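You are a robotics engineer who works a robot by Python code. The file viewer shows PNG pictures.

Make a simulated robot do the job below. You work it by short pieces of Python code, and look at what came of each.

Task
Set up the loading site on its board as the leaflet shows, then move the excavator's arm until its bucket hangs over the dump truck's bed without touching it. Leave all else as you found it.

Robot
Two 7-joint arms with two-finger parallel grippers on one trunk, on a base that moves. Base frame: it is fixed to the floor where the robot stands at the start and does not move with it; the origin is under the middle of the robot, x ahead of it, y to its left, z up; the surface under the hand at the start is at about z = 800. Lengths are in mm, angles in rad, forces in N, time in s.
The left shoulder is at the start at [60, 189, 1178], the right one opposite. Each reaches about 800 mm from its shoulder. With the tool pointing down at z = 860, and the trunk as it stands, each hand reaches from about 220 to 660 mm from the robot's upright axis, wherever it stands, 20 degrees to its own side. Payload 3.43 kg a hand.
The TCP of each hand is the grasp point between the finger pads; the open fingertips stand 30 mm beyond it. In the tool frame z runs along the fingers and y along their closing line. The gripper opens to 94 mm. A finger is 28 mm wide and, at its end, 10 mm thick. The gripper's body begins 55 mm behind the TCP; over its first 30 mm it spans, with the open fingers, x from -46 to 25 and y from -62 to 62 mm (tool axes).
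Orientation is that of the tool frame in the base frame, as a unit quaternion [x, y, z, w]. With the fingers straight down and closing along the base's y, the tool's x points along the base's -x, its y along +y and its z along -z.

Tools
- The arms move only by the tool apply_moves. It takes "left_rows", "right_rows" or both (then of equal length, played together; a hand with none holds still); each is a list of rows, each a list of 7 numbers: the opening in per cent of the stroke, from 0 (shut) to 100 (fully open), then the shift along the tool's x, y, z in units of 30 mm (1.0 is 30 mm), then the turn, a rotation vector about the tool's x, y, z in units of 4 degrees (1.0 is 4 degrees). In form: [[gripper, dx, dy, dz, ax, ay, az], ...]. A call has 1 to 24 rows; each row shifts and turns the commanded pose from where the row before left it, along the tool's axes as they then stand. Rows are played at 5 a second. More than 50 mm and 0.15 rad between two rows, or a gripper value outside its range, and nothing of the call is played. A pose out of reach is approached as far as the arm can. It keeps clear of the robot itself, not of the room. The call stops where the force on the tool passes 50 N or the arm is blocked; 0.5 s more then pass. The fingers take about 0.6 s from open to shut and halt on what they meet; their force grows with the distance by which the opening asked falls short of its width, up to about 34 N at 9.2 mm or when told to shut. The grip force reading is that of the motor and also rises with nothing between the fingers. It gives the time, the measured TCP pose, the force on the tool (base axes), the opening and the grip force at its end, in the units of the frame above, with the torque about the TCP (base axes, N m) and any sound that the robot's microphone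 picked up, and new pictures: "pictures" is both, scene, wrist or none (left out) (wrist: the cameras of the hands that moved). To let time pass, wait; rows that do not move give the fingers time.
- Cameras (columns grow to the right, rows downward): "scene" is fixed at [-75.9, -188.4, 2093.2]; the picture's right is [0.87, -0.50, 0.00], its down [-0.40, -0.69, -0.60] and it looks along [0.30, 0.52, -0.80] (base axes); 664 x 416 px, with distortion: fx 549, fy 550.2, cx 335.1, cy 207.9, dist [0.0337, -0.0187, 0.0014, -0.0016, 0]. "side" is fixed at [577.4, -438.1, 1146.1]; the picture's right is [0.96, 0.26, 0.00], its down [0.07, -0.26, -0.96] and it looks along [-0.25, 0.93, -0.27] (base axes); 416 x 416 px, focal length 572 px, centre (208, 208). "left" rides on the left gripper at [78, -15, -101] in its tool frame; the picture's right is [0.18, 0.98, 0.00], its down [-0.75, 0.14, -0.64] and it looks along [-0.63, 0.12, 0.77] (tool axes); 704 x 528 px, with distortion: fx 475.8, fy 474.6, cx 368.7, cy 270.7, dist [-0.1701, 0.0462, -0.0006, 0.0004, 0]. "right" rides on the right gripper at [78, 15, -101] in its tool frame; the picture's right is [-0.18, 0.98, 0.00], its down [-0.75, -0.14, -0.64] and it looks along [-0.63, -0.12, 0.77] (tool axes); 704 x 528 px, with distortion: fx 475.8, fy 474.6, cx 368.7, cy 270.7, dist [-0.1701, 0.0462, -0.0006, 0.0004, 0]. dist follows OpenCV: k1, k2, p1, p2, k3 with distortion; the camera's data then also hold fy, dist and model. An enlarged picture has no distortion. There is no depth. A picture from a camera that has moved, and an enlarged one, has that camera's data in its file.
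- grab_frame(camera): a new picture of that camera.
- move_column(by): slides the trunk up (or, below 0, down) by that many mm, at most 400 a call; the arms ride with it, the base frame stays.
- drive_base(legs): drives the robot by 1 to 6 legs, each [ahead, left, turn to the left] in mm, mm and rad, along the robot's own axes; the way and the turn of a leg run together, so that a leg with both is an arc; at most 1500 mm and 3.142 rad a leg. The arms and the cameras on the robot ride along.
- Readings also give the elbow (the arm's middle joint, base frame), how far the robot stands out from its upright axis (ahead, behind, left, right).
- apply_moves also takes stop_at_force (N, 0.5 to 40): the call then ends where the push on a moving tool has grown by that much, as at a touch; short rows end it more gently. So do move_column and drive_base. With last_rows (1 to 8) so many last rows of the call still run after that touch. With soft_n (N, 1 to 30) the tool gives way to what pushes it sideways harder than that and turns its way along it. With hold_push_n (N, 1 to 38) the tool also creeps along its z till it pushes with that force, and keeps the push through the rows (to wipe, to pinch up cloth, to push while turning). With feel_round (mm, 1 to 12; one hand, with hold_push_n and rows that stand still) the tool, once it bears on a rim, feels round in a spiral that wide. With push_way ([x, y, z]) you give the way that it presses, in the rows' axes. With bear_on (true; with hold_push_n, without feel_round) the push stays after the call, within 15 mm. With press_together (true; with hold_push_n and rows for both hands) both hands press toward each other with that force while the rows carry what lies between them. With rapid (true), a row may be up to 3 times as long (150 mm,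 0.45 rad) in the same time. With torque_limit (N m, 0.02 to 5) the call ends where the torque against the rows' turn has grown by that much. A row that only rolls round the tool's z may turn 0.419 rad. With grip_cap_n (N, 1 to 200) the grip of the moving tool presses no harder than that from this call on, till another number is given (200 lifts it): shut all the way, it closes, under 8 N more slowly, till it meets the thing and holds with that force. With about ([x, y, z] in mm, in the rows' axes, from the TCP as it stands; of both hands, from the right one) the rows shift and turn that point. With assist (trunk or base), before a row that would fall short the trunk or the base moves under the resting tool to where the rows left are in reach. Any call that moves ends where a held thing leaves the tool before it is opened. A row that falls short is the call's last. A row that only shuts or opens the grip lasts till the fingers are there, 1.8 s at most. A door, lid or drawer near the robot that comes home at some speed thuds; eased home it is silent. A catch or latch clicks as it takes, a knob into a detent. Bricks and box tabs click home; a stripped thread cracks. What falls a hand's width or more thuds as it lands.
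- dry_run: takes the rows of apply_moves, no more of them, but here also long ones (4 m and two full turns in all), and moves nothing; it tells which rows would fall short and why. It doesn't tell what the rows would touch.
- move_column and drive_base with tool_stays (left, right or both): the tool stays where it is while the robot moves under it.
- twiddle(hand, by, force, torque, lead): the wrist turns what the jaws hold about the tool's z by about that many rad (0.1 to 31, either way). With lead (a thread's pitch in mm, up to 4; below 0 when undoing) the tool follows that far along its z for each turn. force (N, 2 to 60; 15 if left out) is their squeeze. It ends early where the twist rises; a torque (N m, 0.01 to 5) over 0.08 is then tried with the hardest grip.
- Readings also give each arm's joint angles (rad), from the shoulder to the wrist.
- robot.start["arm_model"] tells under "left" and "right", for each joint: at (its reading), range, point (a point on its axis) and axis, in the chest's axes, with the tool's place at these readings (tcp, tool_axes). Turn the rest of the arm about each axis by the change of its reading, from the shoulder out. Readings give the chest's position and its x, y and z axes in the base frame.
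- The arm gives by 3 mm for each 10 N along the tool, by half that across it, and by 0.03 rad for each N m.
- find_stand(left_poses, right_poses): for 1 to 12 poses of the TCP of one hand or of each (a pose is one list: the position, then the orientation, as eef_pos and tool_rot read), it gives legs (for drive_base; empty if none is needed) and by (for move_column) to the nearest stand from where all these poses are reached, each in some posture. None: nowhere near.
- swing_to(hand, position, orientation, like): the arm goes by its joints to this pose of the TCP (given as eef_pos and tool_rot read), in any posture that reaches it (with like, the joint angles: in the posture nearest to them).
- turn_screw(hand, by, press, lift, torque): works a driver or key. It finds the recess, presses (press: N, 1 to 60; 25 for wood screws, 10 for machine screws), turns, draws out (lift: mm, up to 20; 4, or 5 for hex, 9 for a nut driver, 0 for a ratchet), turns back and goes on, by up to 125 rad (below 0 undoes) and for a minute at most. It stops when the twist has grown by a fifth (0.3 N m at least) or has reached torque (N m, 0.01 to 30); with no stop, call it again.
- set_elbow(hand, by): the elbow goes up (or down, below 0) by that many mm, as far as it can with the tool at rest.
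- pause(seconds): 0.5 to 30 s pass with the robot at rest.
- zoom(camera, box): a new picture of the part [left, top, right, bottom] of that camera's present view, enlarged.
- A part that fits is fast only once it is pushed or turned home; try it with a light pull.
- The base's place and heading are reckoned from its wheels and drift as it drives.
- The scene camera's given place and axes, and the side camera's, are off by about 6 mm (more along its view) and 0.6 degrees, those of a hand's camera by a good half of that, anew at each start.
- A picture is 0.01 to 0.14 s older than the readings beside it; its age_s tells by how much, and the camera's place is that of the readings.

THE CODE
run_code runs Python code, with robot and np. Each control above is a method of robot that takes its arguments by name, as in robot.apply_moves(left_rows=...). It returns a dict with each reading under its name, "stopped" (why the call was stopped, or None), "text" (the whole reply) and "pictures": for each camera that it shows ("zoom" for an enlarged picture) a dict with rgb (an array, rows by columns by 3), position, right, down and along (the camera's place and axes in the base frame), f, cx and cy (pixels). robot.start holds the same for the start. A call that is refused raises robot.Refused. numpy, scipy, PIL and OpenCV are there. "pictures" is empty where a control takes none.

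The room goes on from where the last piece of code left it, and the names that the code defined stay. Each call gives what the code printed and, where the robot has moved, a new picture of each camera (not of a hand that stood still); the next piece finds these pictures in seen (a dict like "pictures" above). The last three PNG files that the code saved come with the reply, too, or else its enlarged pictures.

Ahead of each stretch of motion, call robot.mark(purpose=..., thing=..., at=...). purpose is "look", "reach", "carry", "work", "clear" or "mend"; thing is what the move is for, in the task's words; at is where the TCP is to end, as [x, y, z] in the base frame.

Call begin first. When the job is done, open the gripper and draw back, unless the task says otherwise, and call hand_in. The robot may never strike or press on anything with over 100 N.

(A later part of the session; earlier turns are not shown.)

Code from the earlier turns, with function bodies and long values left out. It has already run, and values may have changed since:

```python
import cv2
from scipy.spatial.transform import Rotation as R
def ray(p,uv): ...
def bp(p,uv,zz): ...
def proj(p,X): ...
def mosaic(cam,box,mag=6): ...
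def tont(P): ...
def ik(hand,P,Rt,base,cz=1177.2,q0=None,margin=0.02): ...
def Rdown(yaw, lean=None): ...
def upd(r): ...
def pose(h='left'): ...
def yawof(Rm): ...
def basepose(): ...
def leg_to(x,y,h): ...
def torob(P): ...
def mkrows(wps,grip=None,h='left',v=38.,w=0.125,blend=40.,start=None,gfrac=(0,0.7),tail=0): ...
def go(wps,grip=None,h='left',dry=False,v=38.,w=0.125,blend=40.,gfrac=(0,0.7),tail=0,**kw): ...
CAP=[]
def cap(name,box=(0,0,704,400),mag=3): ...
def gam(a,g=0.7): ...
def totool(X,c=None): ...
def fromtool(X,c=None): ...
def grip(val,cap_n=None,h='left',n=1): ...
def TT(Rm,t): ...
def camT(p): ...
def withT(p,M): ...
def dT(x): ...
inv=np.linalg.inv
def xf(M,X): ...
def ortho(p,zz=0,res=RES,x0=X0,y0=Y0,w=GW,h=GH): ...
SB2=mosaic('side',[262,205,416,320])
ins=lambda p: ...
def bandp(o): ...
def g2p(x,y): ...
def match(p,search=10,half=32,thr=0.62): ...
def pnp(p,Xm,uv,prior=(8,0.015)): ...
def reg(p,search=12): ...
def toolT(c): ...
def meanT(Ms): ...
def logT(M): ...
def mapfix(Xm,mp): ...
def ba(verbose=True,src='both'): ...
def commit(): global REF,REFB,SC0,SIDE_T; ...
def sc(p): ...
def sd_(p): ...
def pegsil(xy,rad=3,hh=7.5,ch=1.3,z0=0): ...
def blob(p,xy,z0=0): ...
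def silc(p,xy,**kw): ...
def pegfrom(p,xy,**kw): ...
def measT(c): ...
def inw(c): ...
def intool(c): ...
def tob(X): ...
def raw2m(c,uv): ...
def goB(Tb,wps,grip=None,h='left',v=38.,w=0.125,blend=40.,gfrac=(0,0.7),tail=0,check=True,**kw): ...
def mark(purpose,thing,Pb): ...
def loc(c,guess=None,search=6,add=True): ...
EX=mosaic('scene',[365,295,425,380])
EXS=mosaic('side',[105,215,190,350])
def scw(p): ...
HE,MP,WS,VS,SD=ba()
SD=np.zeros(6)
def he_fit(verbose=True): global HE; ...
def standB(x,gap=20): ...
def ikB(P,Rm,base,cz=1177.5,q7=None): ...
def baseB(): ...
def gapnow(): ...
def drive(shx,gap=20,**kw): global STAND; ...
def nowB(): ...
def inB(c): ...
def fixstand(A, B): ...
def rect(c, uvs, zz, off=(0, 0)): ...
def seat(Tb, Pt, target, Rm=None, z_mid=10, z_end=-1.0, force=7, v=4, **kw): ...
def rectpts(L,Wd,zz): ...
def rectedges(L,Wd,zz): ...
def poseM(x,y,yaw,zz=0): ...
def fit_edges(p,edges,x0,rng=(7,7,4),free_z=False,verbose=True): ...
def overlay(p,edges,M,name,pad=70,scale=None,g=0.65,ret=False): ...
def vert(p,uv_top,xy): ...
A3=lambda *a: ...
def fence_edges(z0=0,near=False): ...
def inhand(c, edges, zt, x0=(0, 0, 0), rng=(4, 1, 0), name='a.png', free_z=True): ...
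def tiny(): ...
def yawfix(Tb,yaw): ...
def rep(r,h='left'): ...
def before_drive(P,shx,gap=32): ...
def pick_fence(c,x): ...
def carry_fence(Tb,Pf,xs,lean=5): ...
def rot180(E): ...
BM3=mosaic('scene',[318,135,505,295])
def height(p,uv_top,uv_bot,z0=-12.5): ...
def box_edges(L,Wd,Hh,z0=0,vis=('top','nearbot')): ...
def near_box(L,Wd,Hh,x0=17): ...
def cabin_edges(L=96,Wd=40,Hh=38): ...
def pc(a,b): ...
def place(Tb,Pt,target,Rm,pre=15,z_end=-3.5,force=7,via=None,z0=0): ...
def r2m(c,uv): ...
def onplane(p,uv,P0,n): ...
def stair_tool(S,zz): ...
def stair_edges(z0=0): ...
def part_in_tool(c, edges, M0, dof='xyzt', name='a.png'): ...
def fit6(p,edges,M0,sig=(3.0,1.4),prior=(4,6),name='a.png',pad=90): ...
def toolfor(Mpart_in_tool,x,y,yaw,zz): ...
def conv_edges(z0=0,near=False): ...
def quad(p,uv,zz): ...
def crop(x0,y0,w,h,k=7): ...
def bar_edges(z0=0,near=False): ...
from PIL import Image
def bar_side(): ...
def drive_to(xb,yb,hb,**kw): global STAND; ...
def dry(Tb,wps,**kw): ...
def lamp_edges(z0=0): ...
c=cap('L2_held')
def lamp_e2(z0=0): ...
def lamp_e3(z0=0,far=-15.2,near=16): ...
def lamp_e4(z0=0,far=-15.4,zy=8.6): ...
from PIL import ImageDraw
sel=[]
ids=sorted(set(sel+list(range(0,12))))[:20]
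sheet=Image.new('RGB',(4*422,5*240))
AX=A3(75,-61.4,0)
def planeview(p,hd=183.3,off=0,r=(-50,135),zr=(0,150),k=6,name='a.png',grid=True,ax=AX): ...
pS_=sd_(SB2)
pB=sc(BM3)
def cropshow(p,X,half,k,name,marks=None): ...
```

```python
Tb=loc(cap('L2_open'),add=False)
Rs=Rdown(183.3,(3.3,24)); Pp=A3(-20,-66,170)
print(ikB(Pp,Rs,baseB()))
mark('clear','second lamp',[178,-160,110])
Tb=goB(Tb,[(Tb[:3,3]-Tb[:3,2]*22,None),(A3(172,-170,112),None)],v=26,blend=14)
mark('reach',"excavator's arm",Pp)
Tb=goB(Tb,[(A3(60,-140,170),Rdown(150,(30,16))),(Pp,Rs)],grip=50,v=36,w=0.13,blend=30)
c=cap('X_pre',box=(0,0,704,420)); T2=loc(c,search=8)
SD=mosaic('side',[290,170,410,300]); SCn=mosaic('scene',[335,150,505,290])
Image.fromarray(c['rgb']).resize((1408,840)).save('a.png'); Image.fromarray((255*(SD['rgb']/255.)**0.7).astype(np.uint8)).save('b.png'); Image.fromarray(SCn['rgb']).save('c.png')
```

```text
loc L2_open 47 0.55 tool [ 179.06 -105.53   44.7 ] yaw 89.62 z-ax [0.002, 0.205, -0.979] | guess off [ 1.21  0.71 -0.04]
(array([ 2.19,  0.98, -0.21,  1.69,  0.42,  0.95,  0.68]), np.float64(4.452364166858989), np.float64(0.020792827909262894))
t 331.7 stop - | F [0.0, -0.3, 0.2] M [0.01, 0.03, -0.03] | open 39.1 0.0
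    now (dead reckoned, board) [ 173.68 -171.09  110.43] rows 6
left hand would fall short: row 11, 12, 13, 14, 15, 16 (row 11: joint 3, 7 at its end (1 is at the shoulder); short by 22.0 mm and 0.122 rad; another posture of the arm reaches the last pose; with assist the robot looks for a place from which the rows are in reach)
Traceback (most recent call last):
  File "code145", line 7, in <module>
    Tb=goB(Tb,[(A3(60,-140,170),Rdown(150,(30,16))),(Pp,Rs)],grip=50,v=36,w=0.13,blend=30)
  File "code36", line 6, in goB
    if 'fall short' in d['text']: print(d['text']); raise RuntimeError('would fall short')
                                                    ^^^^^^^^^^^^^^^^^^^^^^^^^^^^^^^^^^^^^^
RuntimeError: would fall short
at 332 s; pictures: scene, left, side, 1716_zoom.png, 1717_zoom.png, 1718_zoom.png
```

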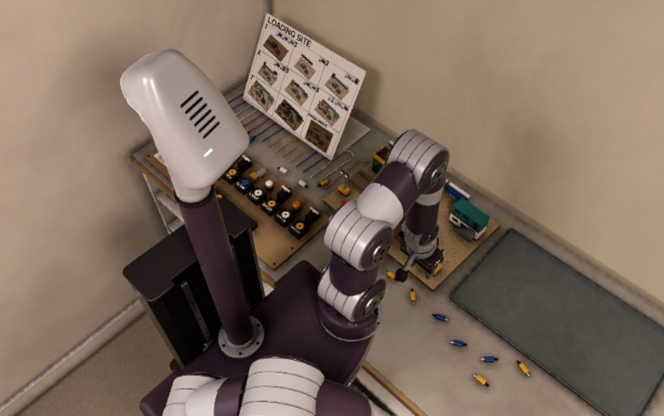

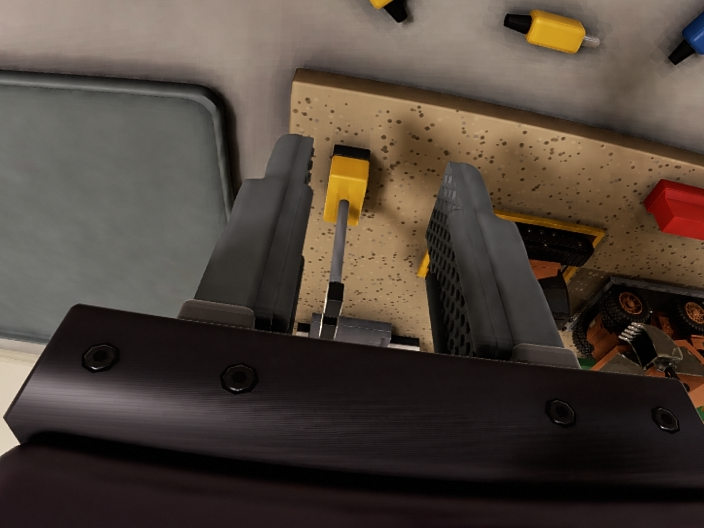

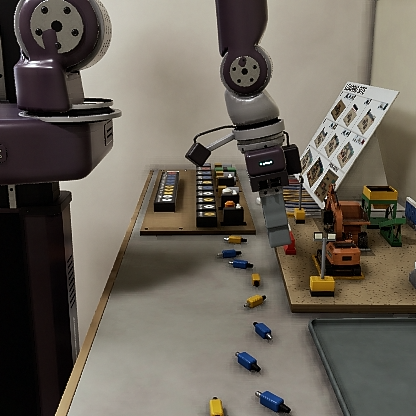

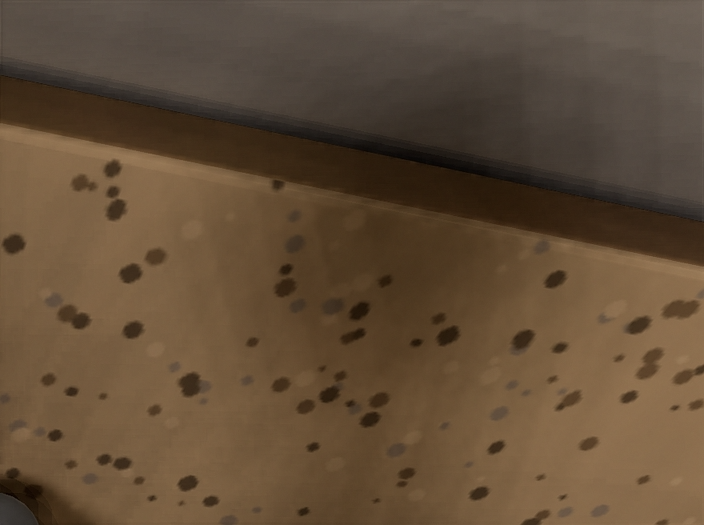

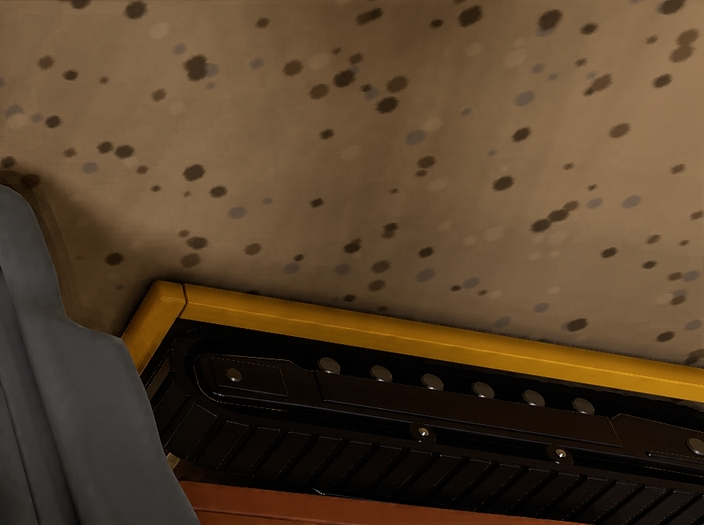

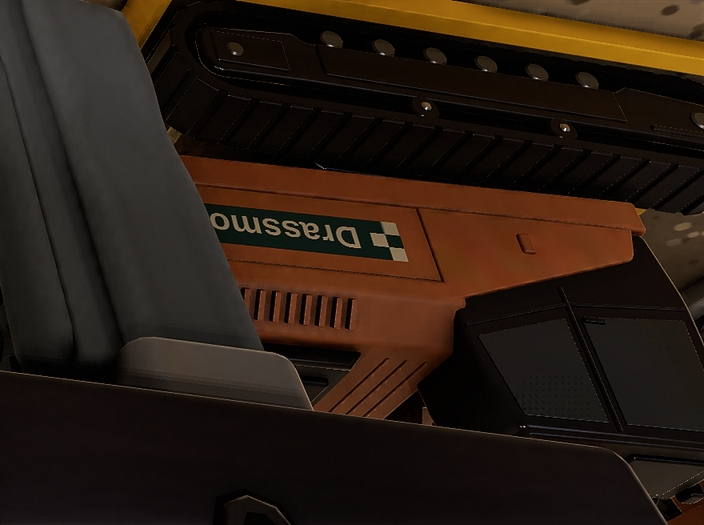

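```python
c=cap('X_look',box=(0,0,704,420)); T2=loc(c,search=8)
SD=mosaic('side',[290,180,400,290]); pS_=sd_(SD)
HM=mosaic('left',[587,270,704,390],mag=6); pH=withT(HM,T2@HE)
print(cropshow(pS_,[20,-64,85],(130,170),3,'a.png'))
Image.fromarray((255*(HM['rgb']/255.)**0.6).astype(np.uint8)).save('b.png')
planeview(pH,off=2,name='c.png',r=(20,135),zr=(20,130))
```

```text
loc X_look 131 0.21 tool [ 172.43 -170.58  109.69] yaw 89.71 z-ax [0.003, 0.208, -0.978] | guess off [ 0.54  0.78 -0.74]
(120, 0, 3)
at 332 s; pictures: a.png, b.png, c.png
```

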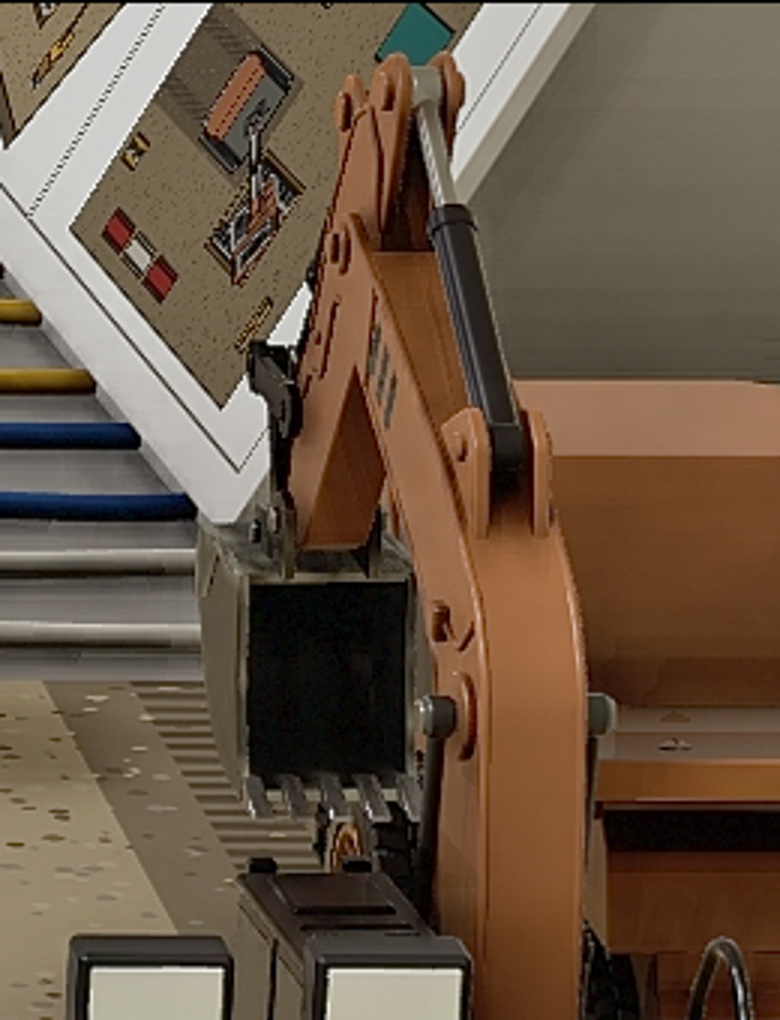

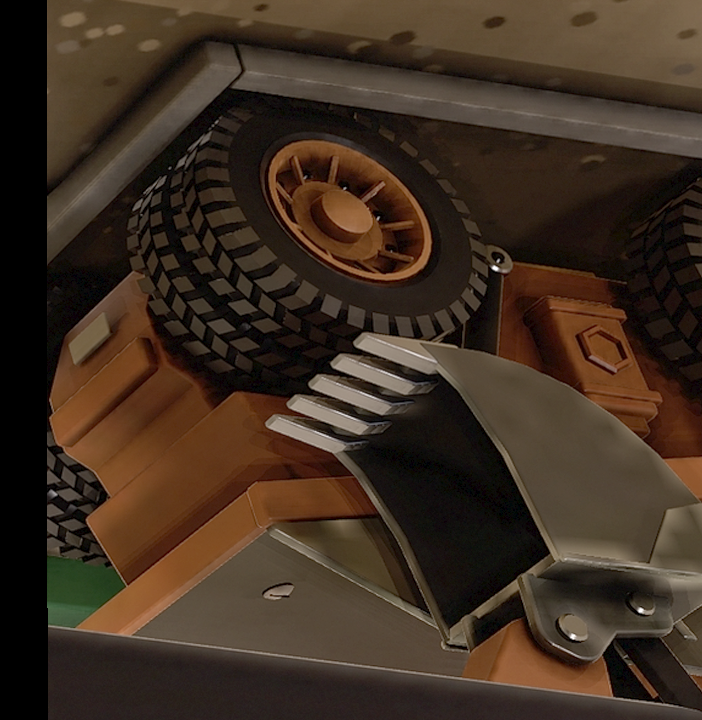

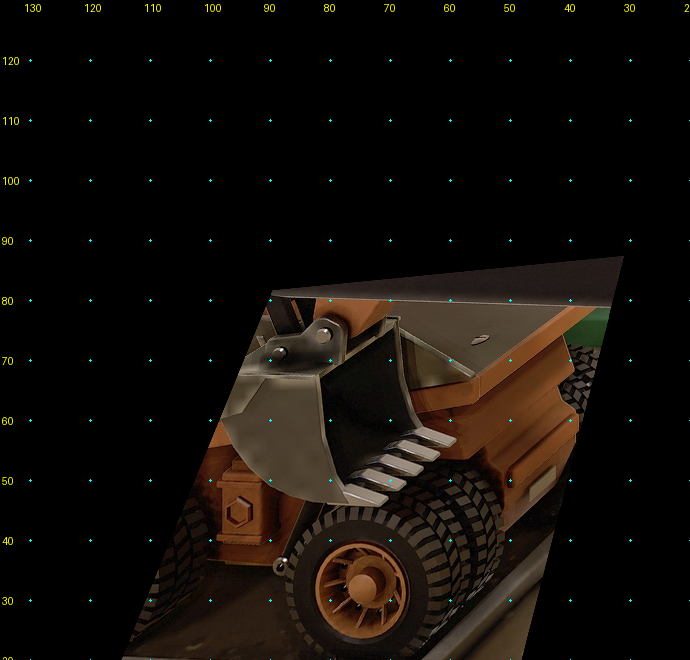

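```python
def tri2(obs):
    A=np.zeros((3,3));b=np.zeros(3);L=[]
    for p_,uv in obs:
        v=ray(p_,np.array([uv],float))[0]; v=v/np.linalg.norm(v); o=np.array(p_['position'],float); M=np.eye(3)-np.outer(v,v); A+=M; b+=M@o; L.append((M,o))
    X=np.linalg.solve(A,b); return X,max(np.linalg.norm(M@(X-o)) for M,o in L)
B_=lambda X,Y:(pB,(401+X/5-.5,334+Y/5-.5)); S_=lambda X,Y:(pS_,(120+X/3-.5,Y/3-.5)); H_=lambda X,Y:(pH,(X,Y))
F={'stick pivot':[B_(500,447),S_(335,250)],'stickcyl pin':[B_(590,360),S_(382,92)],'bcyl foot':[B_(453,310),S_(343,110)],
'bucket pin':[B_(305,525),S_(275,527),H_(573,628)],'blink pin':[B_(235,495),S_(257,530),H_(641,603)],'near tooth':[B_(352,785),S_(262,814),H_(357,340)],
'far tooth':[B_(455,690),H_(270,420)],'boomcyl pin':[B_(885,958),S_(425,717)],'scyl foot':[B_(857,735),S_(455,447)],'link pin':[B_(322,460),S_(280,420)],
'H pin':[B_(208,368),S_(250,365)],'bk near top':[B_(293,590),S_(245,575),H_(555,560)],'bk far top':[S_(412,572),H_(447,645)]}
def rlz(X,hd=183.3,ax=AX):
    u=A3(np.cos(np.radians(hd)),np.sin(np.radians(hd)),0); n=A3(-u[1],u[0],0); return A3((X-ax)@u,(X-ax)@n,X[2])
FP={}
for k,o in F.items(): X,e=tri2(o); FP[k]=X; print(k.ljust(14),X,'r,left,z',rlz(X),'err',round(e,2))
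tiny()
```

```text
stick pivot    [ 15.76 -69.54 106.55] r,left,z [ 59.61   4.72 106.55] err 0.22
stickcyl pin   [ 22.09 -67.2  122.89] r,left,z [ 53.16   2.75 122.89] err 0.36
bcyl foot      [  7.51 -68.04 117.68] r,left,z [ 67.76   2.74 117.68] err 0.12
bucket pin     [ -4.52 -69.43  74.99] r,left,z [79.85  3.44 74.99] err 0.72
blink pin      [-12.35 -69.65  72.15] r,left,z [87.68  3.21 72.15] err 0.71
near tooth     [  7.81 -72.02  49.96] r,left,z [67.69  6.73 49.96] err 0.63
far tooth      [  6.49 -56.61  49.1 ] r,left,z [68.12 -8.72 49.1 ] err 0.2
boomcyl pin    [ 64.91 -68.85  76.7 ] r,left,z [10.5   6.86 76.7 ] err 0.19
scyl foot      [ 55.76 -65.81  98.67] r,left,z [19.47  3.29 98.67] err 0.14
link pin       [ -3.6  -69.59  85.67] r,left,z [78.94  3.65 85.67] err 0.82
H pin          [-17.11 -70.23  87.44] r,left,z [92.47  3.51 87.44] err 0.76
bk near top    [ -2.23 -72.69  70.66] r,left,z [77.76  6.82 70.66] err 0.41
bk far top     [ -2.95 -57.24  70.9 ] r,left,z [77.58 -8.64 70.9 ] err 0.19
at 332 s; pictures: t.png
```

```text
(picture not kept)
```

```python
def WP(r,l,zz,hd=183.3,ax=AX):
    u=A3(np.cos(np.radians(hd)),np.sin(np.radians(hd)),0); n=A3(-u[1],u[0],0); return ax+r*u+l*n+A3(0,0,zz)
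print(cropshow(pS_,[-20,-15,55],(150,100),4,'a.png'))
print(cropshow(pB,[-35,-22,55],(130,115),4,'b.png'))
```

```text
(240, 127, 4)
(346, 257, 4)
at 332 s; pictures: a.png, b.png
```

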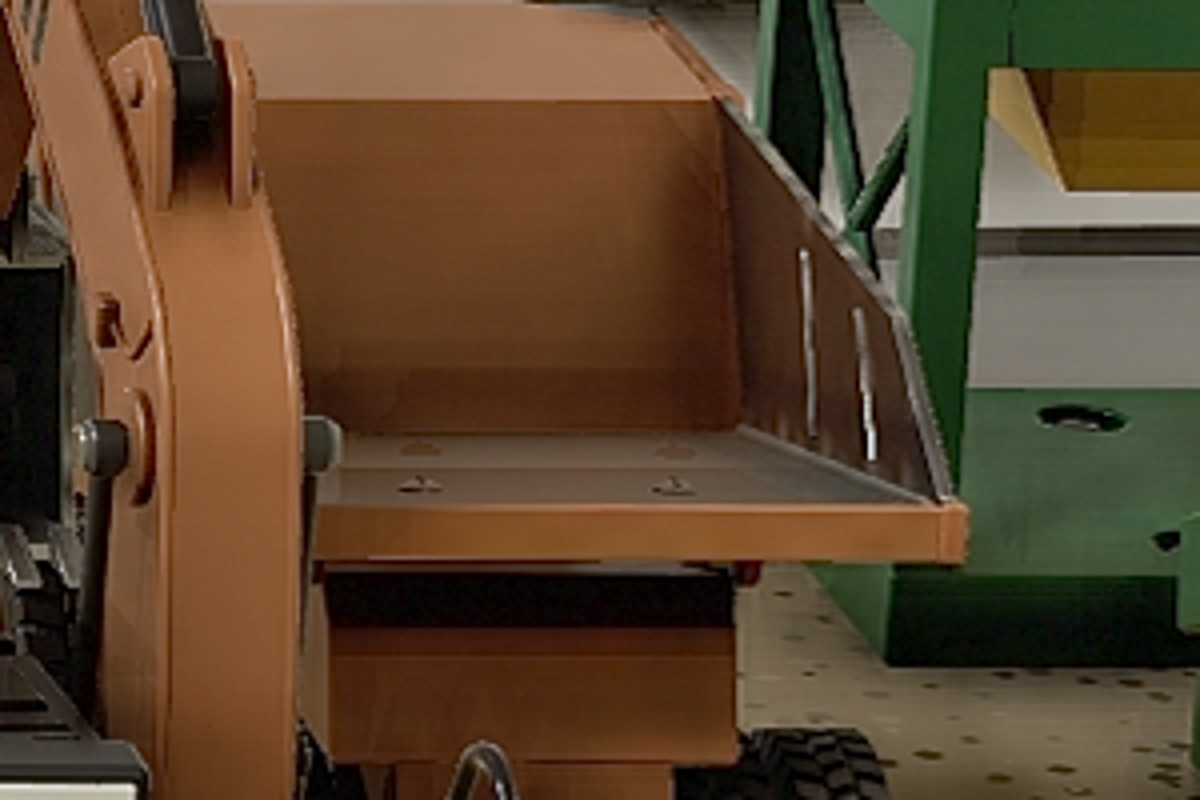

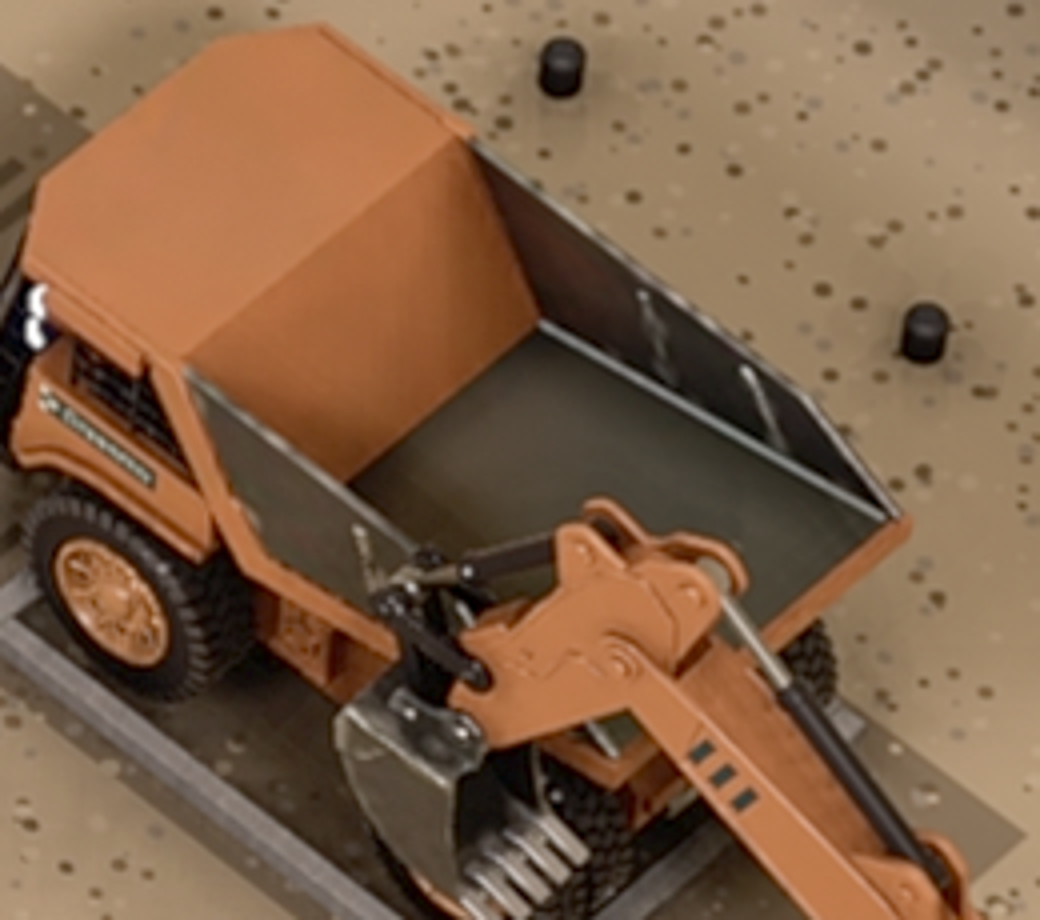

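```python
B2=lambda X,Y:(pB,(346+X/4-.5,257+Y/4-.5)); S2=lambda X,Y:(pS_,(240+X/4-.5,127+Y/4-.5))
for k,o in {'front top':[B2(470,140),S2(720,100)],'knee':[B2(806,394),S2(897,313)],'rear':[B2(895,517),S2(945,500)],'floor front':[B2(540,323),S2(741,428)],'near rear':[B2(617,760),H_(270,527)]}.items():
    X,e=tri2(o); FP['bed '+k]=X; print(k,X,round(e,2))
print('near front top',bp(pB,np.array([B2(185,365)[1]]),FP['bed front top'][2]))
Tb=T2; Rs=Rdown(183.3); Pp=WP(83,-0.95,162); print(Pp)
mark('reach',"excavator's arm",WP(83,-0.95,104.5))
Tb=goB(Tb,[(A3(20,-140,172),Rdown(170)),(Pp,Rs)],grip=38,v=36,w=0.13,blend=30)
c=cap('X_pre',box=(0,0,704,420)); T2=loc(c,search=8)
p=withT(c,T2@HE)
pts=[WP(r,l,zz) for r,l,zz in [(59.6,4.72,106.5),(59.6,-6.6,106.5),(53.2,2.75,122.9),(53.2,-4.65,122.9),(79.85,3.44,75),(79.85,-5.3,75),(92.5,3.5,87.4),(92.5,-5.4,87.4),(77.7,6.8,70.7),(77.7,-8.7,70.7),(19.5,3.3,98.7),(19.5,-5.2,98.7),(10.5,6.86,76.7),(10.5,-8.76,76.7)]]
cropshow(p,WP(55,-1,105),(300,400),1,'a.png',marks=pts)
```

```text
front top [-67.47   3.49  64.92] 0.05
knee [-14.7    3.98  63.42] 0.03
rear [ 0.52  4.15 53.98] 0.17
floor front [-53.17   3.06  43.43] 0.12
near rear [  1.79 -46.52  54.51] 0.08
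near front top [-67.89 -45.99  64.92]
[ -7.92 -65.23 162.  ]
t 335.5 stop - | F [0.3, 0.1, 0.6] M [0.04, -0.01, 0.03] | open 35.5 0.1
    now (dead reckoned, board) [ -9.1  -65.58 159.28] rows 16
loc X_pre 119 0.29 tool [ -8.34 -65.19 159.68] yaw -176.74 z-ax [0.005, -0.008, -1.0] | guess off [ 1.57  0.92 -0.67]
at 336 s; pictures: scene, left, side, a.png
```

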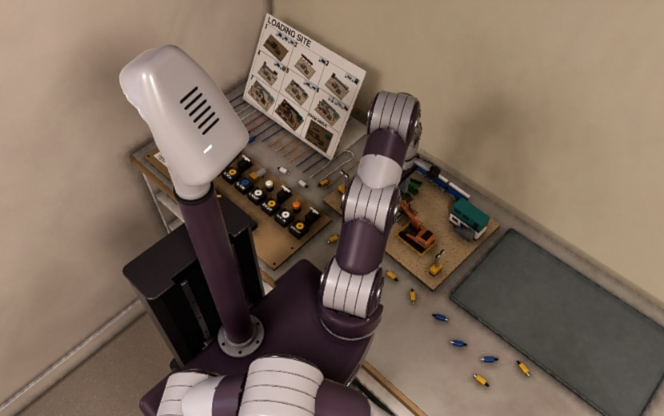

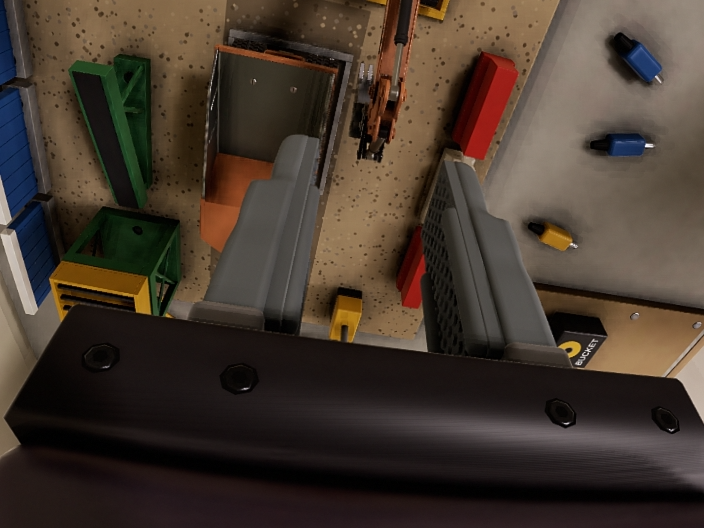

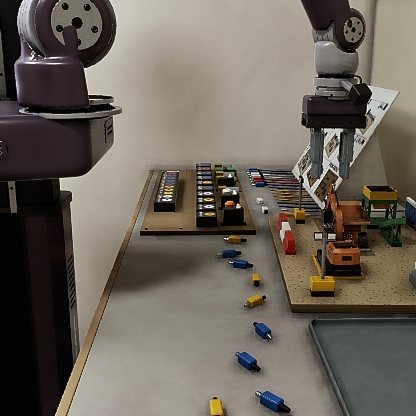

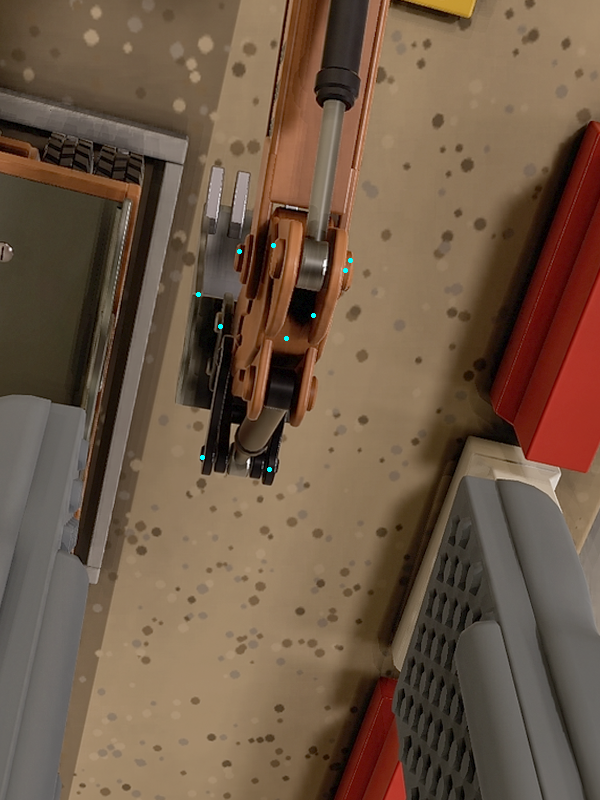

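```python
G=WP(83,-0.95,105)
Tb=goB(T2,[(G,Rs)],v=14)
c=cap('X_at',box=(0,0,704,420)); T2=loc(c,search=6); print(rlz(T2[:3,3]))
p=withT(c,T2@HE)
cropshow(p,WP(72,-1,95),(300,330),1,'a.png',marks=pts)
s=sd_(robot.zoom(camera='side',box=[295,165,370,240])['pictures']['zoom']); Image.fromarray((255*(s['rgb']/255.)**0.7).astype(np.uint8)).resize((832,832),Image.BICUBIC).save('b.png')
```

```text
t 337.3 stop - | F [0.0, -0.5, -0.1] M [0.03, -0.01, -0.03] | open 35.5 0.1
    now (dead reckoned, board) [ -7.84 -63.87 104.98] rows 6
loc X_at 65 0.5 tool [ -8.24 -64.89 105.05] yaw -176.47 z-ax [0.003, 0.004, -1.0] | guess off [ 0.59 -0.07 -0.15]
[ 83.31  -1.31 105.05]
at 337 s; pictures: scene, left, side, a.png, b.png
```

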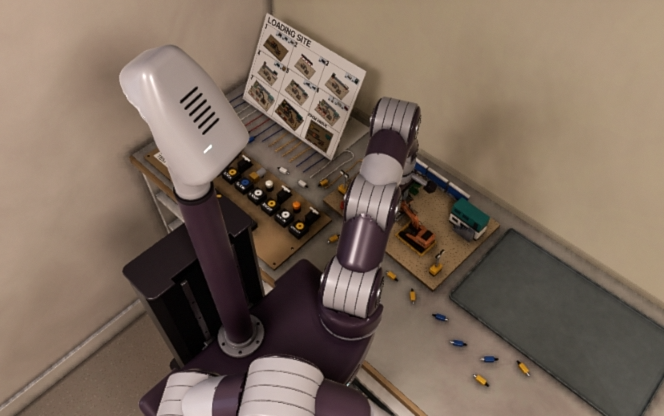

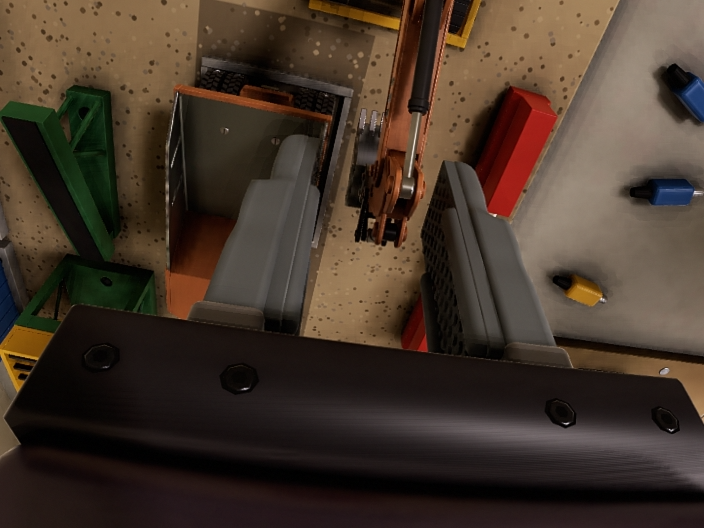

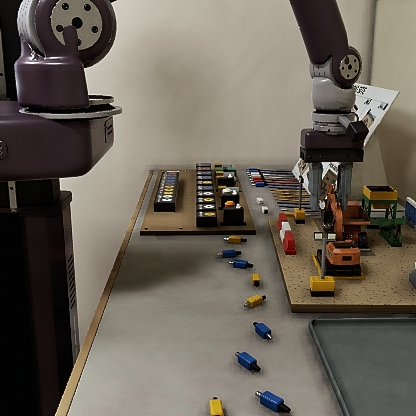

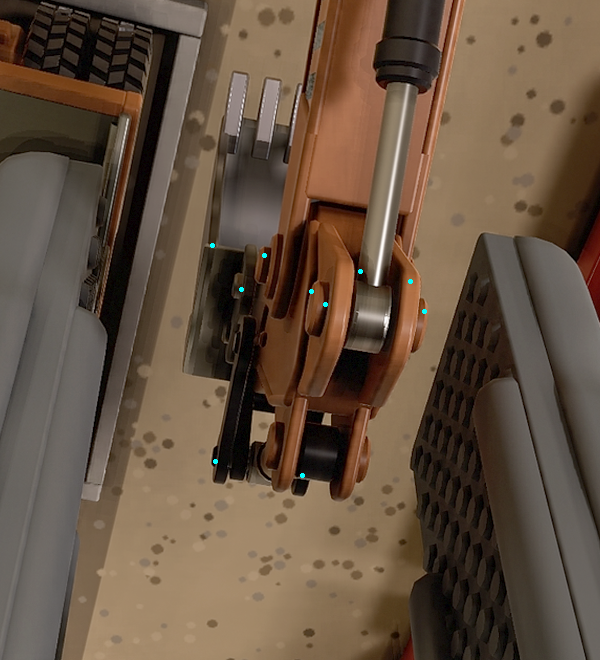

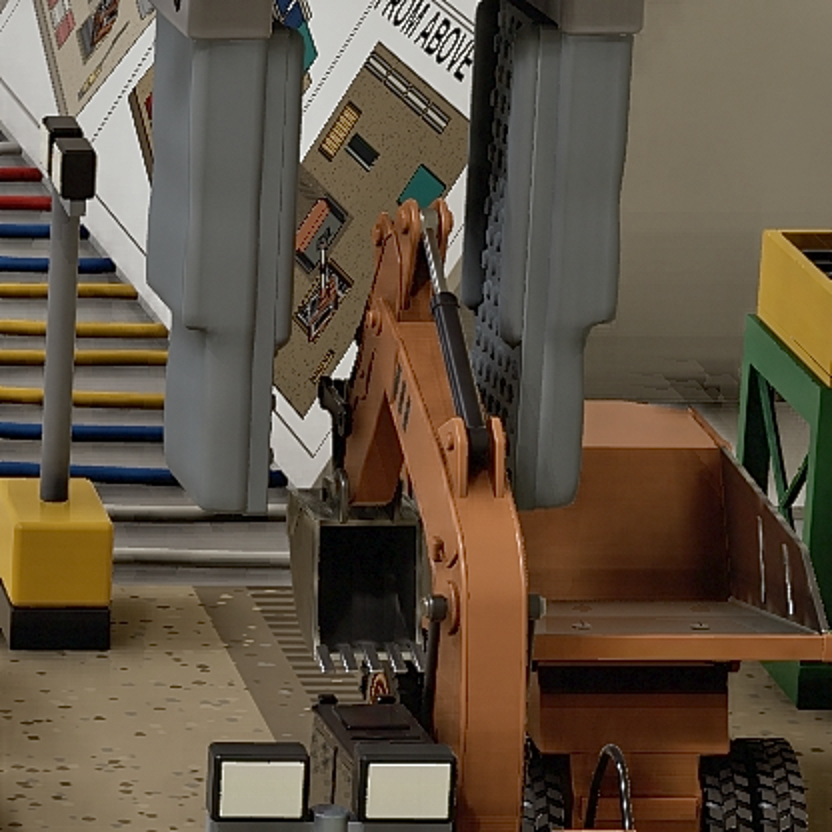

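```python
def sideview(name,box=(290,160,400,295),k=1.25):
    m=sd_(mosaic('side',list(box))); im=Image.fromarray((255*(m['rgb']/255.)**0.7).astype(np.uint8)); im.resize((int(im.width*k),int(im.height*k)),Image.BICUBIC).save(name); return m
S_before=sideview('t.png')
grip(0,10)
c=cap('X_grip',box=(0,0,704,420)); T2=loc(c,search=6); print(rlz(T2[:3,3]))
p=withT(c,T2@HE)
cropshow(p,WP(72,-1,95),(300,330),1,'a.png',marks=pts)
S_g=sideview('b.png')
```

```text
t 339.2 stop - | F [-0.2, -0.2, 0.4] M [0.03, -0.01, -0.04] | open 10.2 8.4
loc X_grip 36 0.57 tool [ -7.52 -64.45 104.96] yaw -176.52 z-ax [0.0, 0.003, -1.0] | guess off [0.68 0.41 0.6 ]
[ 82.56  -1.7  104.96]
at 339 s; pictures: scene, left, side, t.png, a.png, b.png
```

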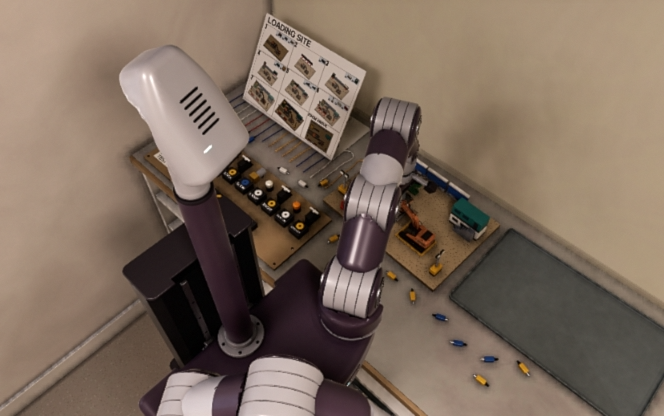

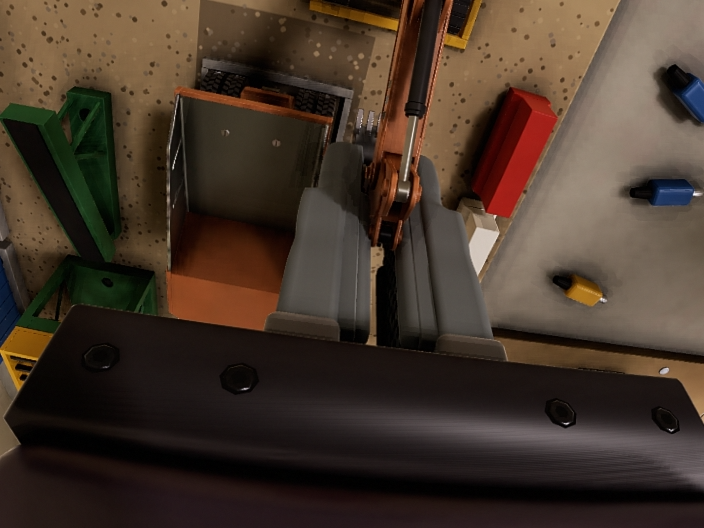

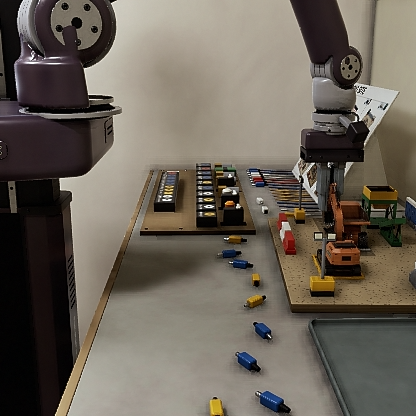

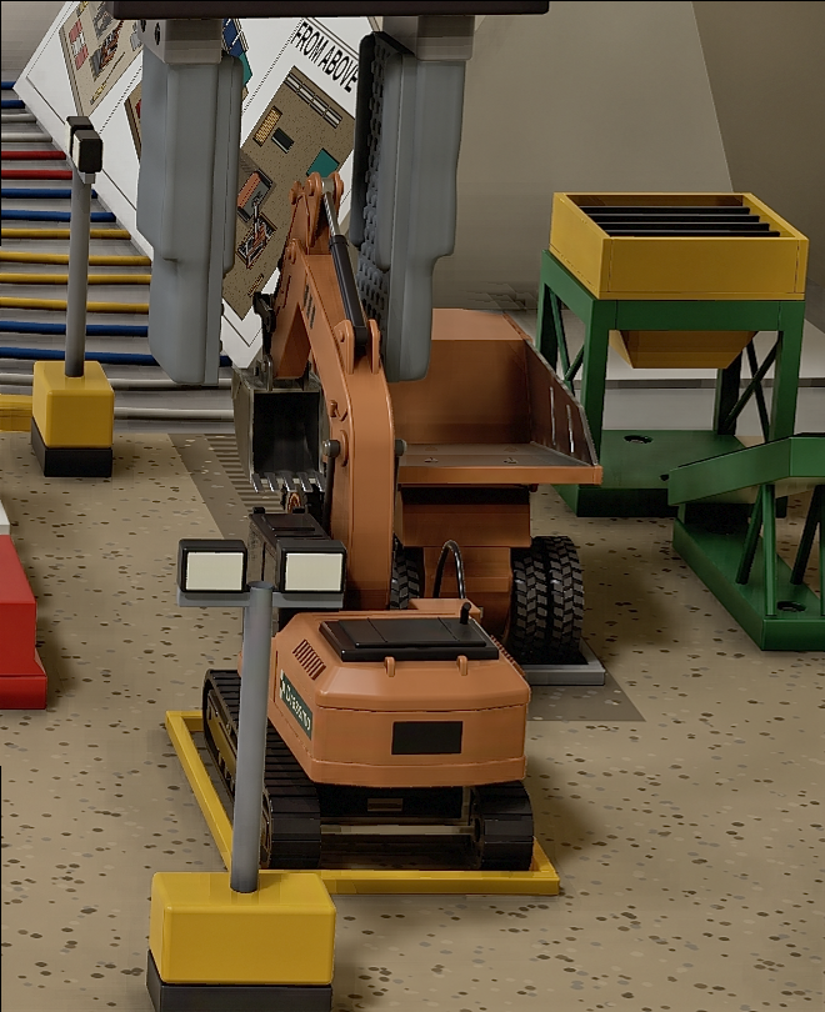

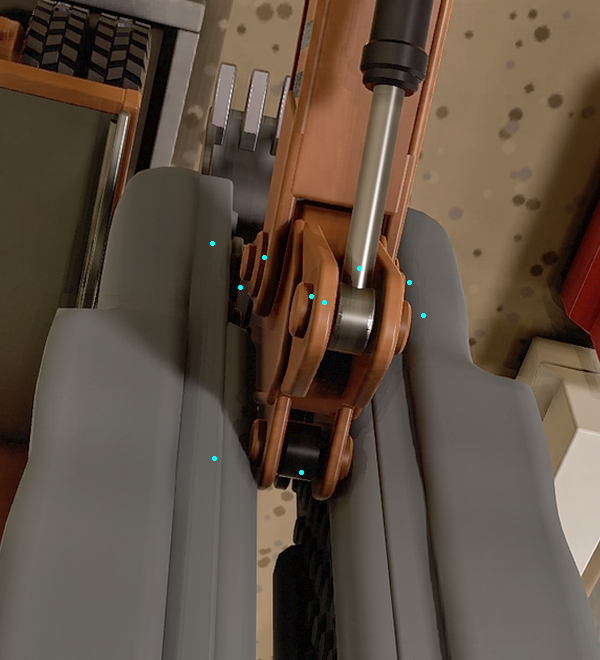

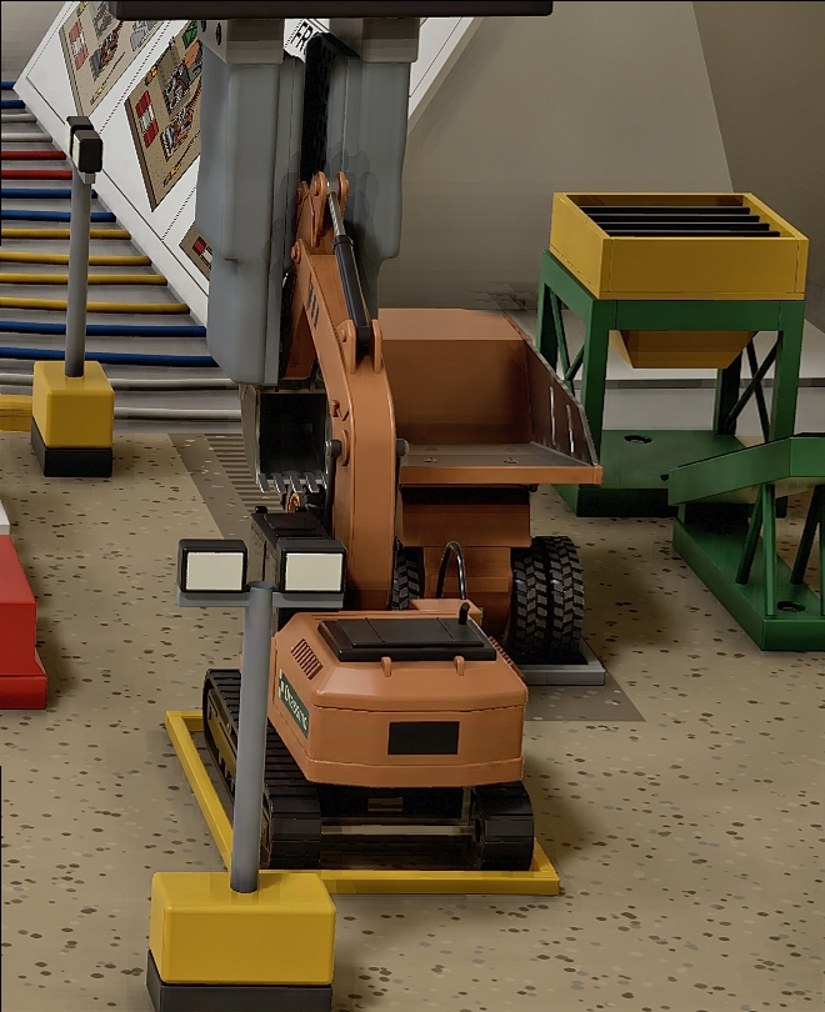

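```python
def arcw(T,pt,axis,deg,step=4):
    n=max(2,int(np.ceil(abs(deg)/step))); out=[]
    for a in np.linspace(0,deg,n+1)[1:]:
        Rr=R.from_rotvec(np.array(axis)*np.radians(a)).as_matrix(); out.append((pt+Rr@(T[:3,3]-pt),Rr@T[:3,:3]))
    return out
HD=182.7; nL=A3(-np.sin(np.radians(HD)),np.cos(np.radians(HD)),0); PV=WP(59.6,-0.95,106.5,HD)
Tb=T2; PVt=xf(inv(Tb),PV); print('pivot in tool',PVt)
w=arcw(Tb,PV,-nL,25); mark('work',"excavator's arm",w[-1][0])
Tb=goB(Tb,w,v=10,w=0.055,blend=0.5)
c=cap('X_25',box=(0,0,704,420)); T2=loc(c,search=8); T2=Tb if T2 is None else T2
print('pivot now',rlz(xf(T2,PVt),HD), 'dead',rlz(xf(Tb,PVt),HD))
Image.fromarray(c['rgb']).resize((1056,630)).save('a.png')
S_g=sideview('b.png')
SCn=sc(mosaic('scene',[370,170,460,265])); planeview(SCn,hd=HD,off=3.5,name='c.png',r=(-50,135),zr=(0,150),k=5)
```

```text
pivot in tool [22.97  0.19 -1.53]
t 341.4 stop - | F [-1.0, 0.8, -0.2] M [-0.01, 0.02, -0.04] | open 10.1 7.8
    now (dead reckoned, board) [ -6.13 -64.62 114.37] rows 10
no match
pivot now [ 59.68  -0.78 106.15] dead [ 59.68  -0.78 106.15]
at 342 s; pictures: scene, left, side, a.png, b.png, c.png
```

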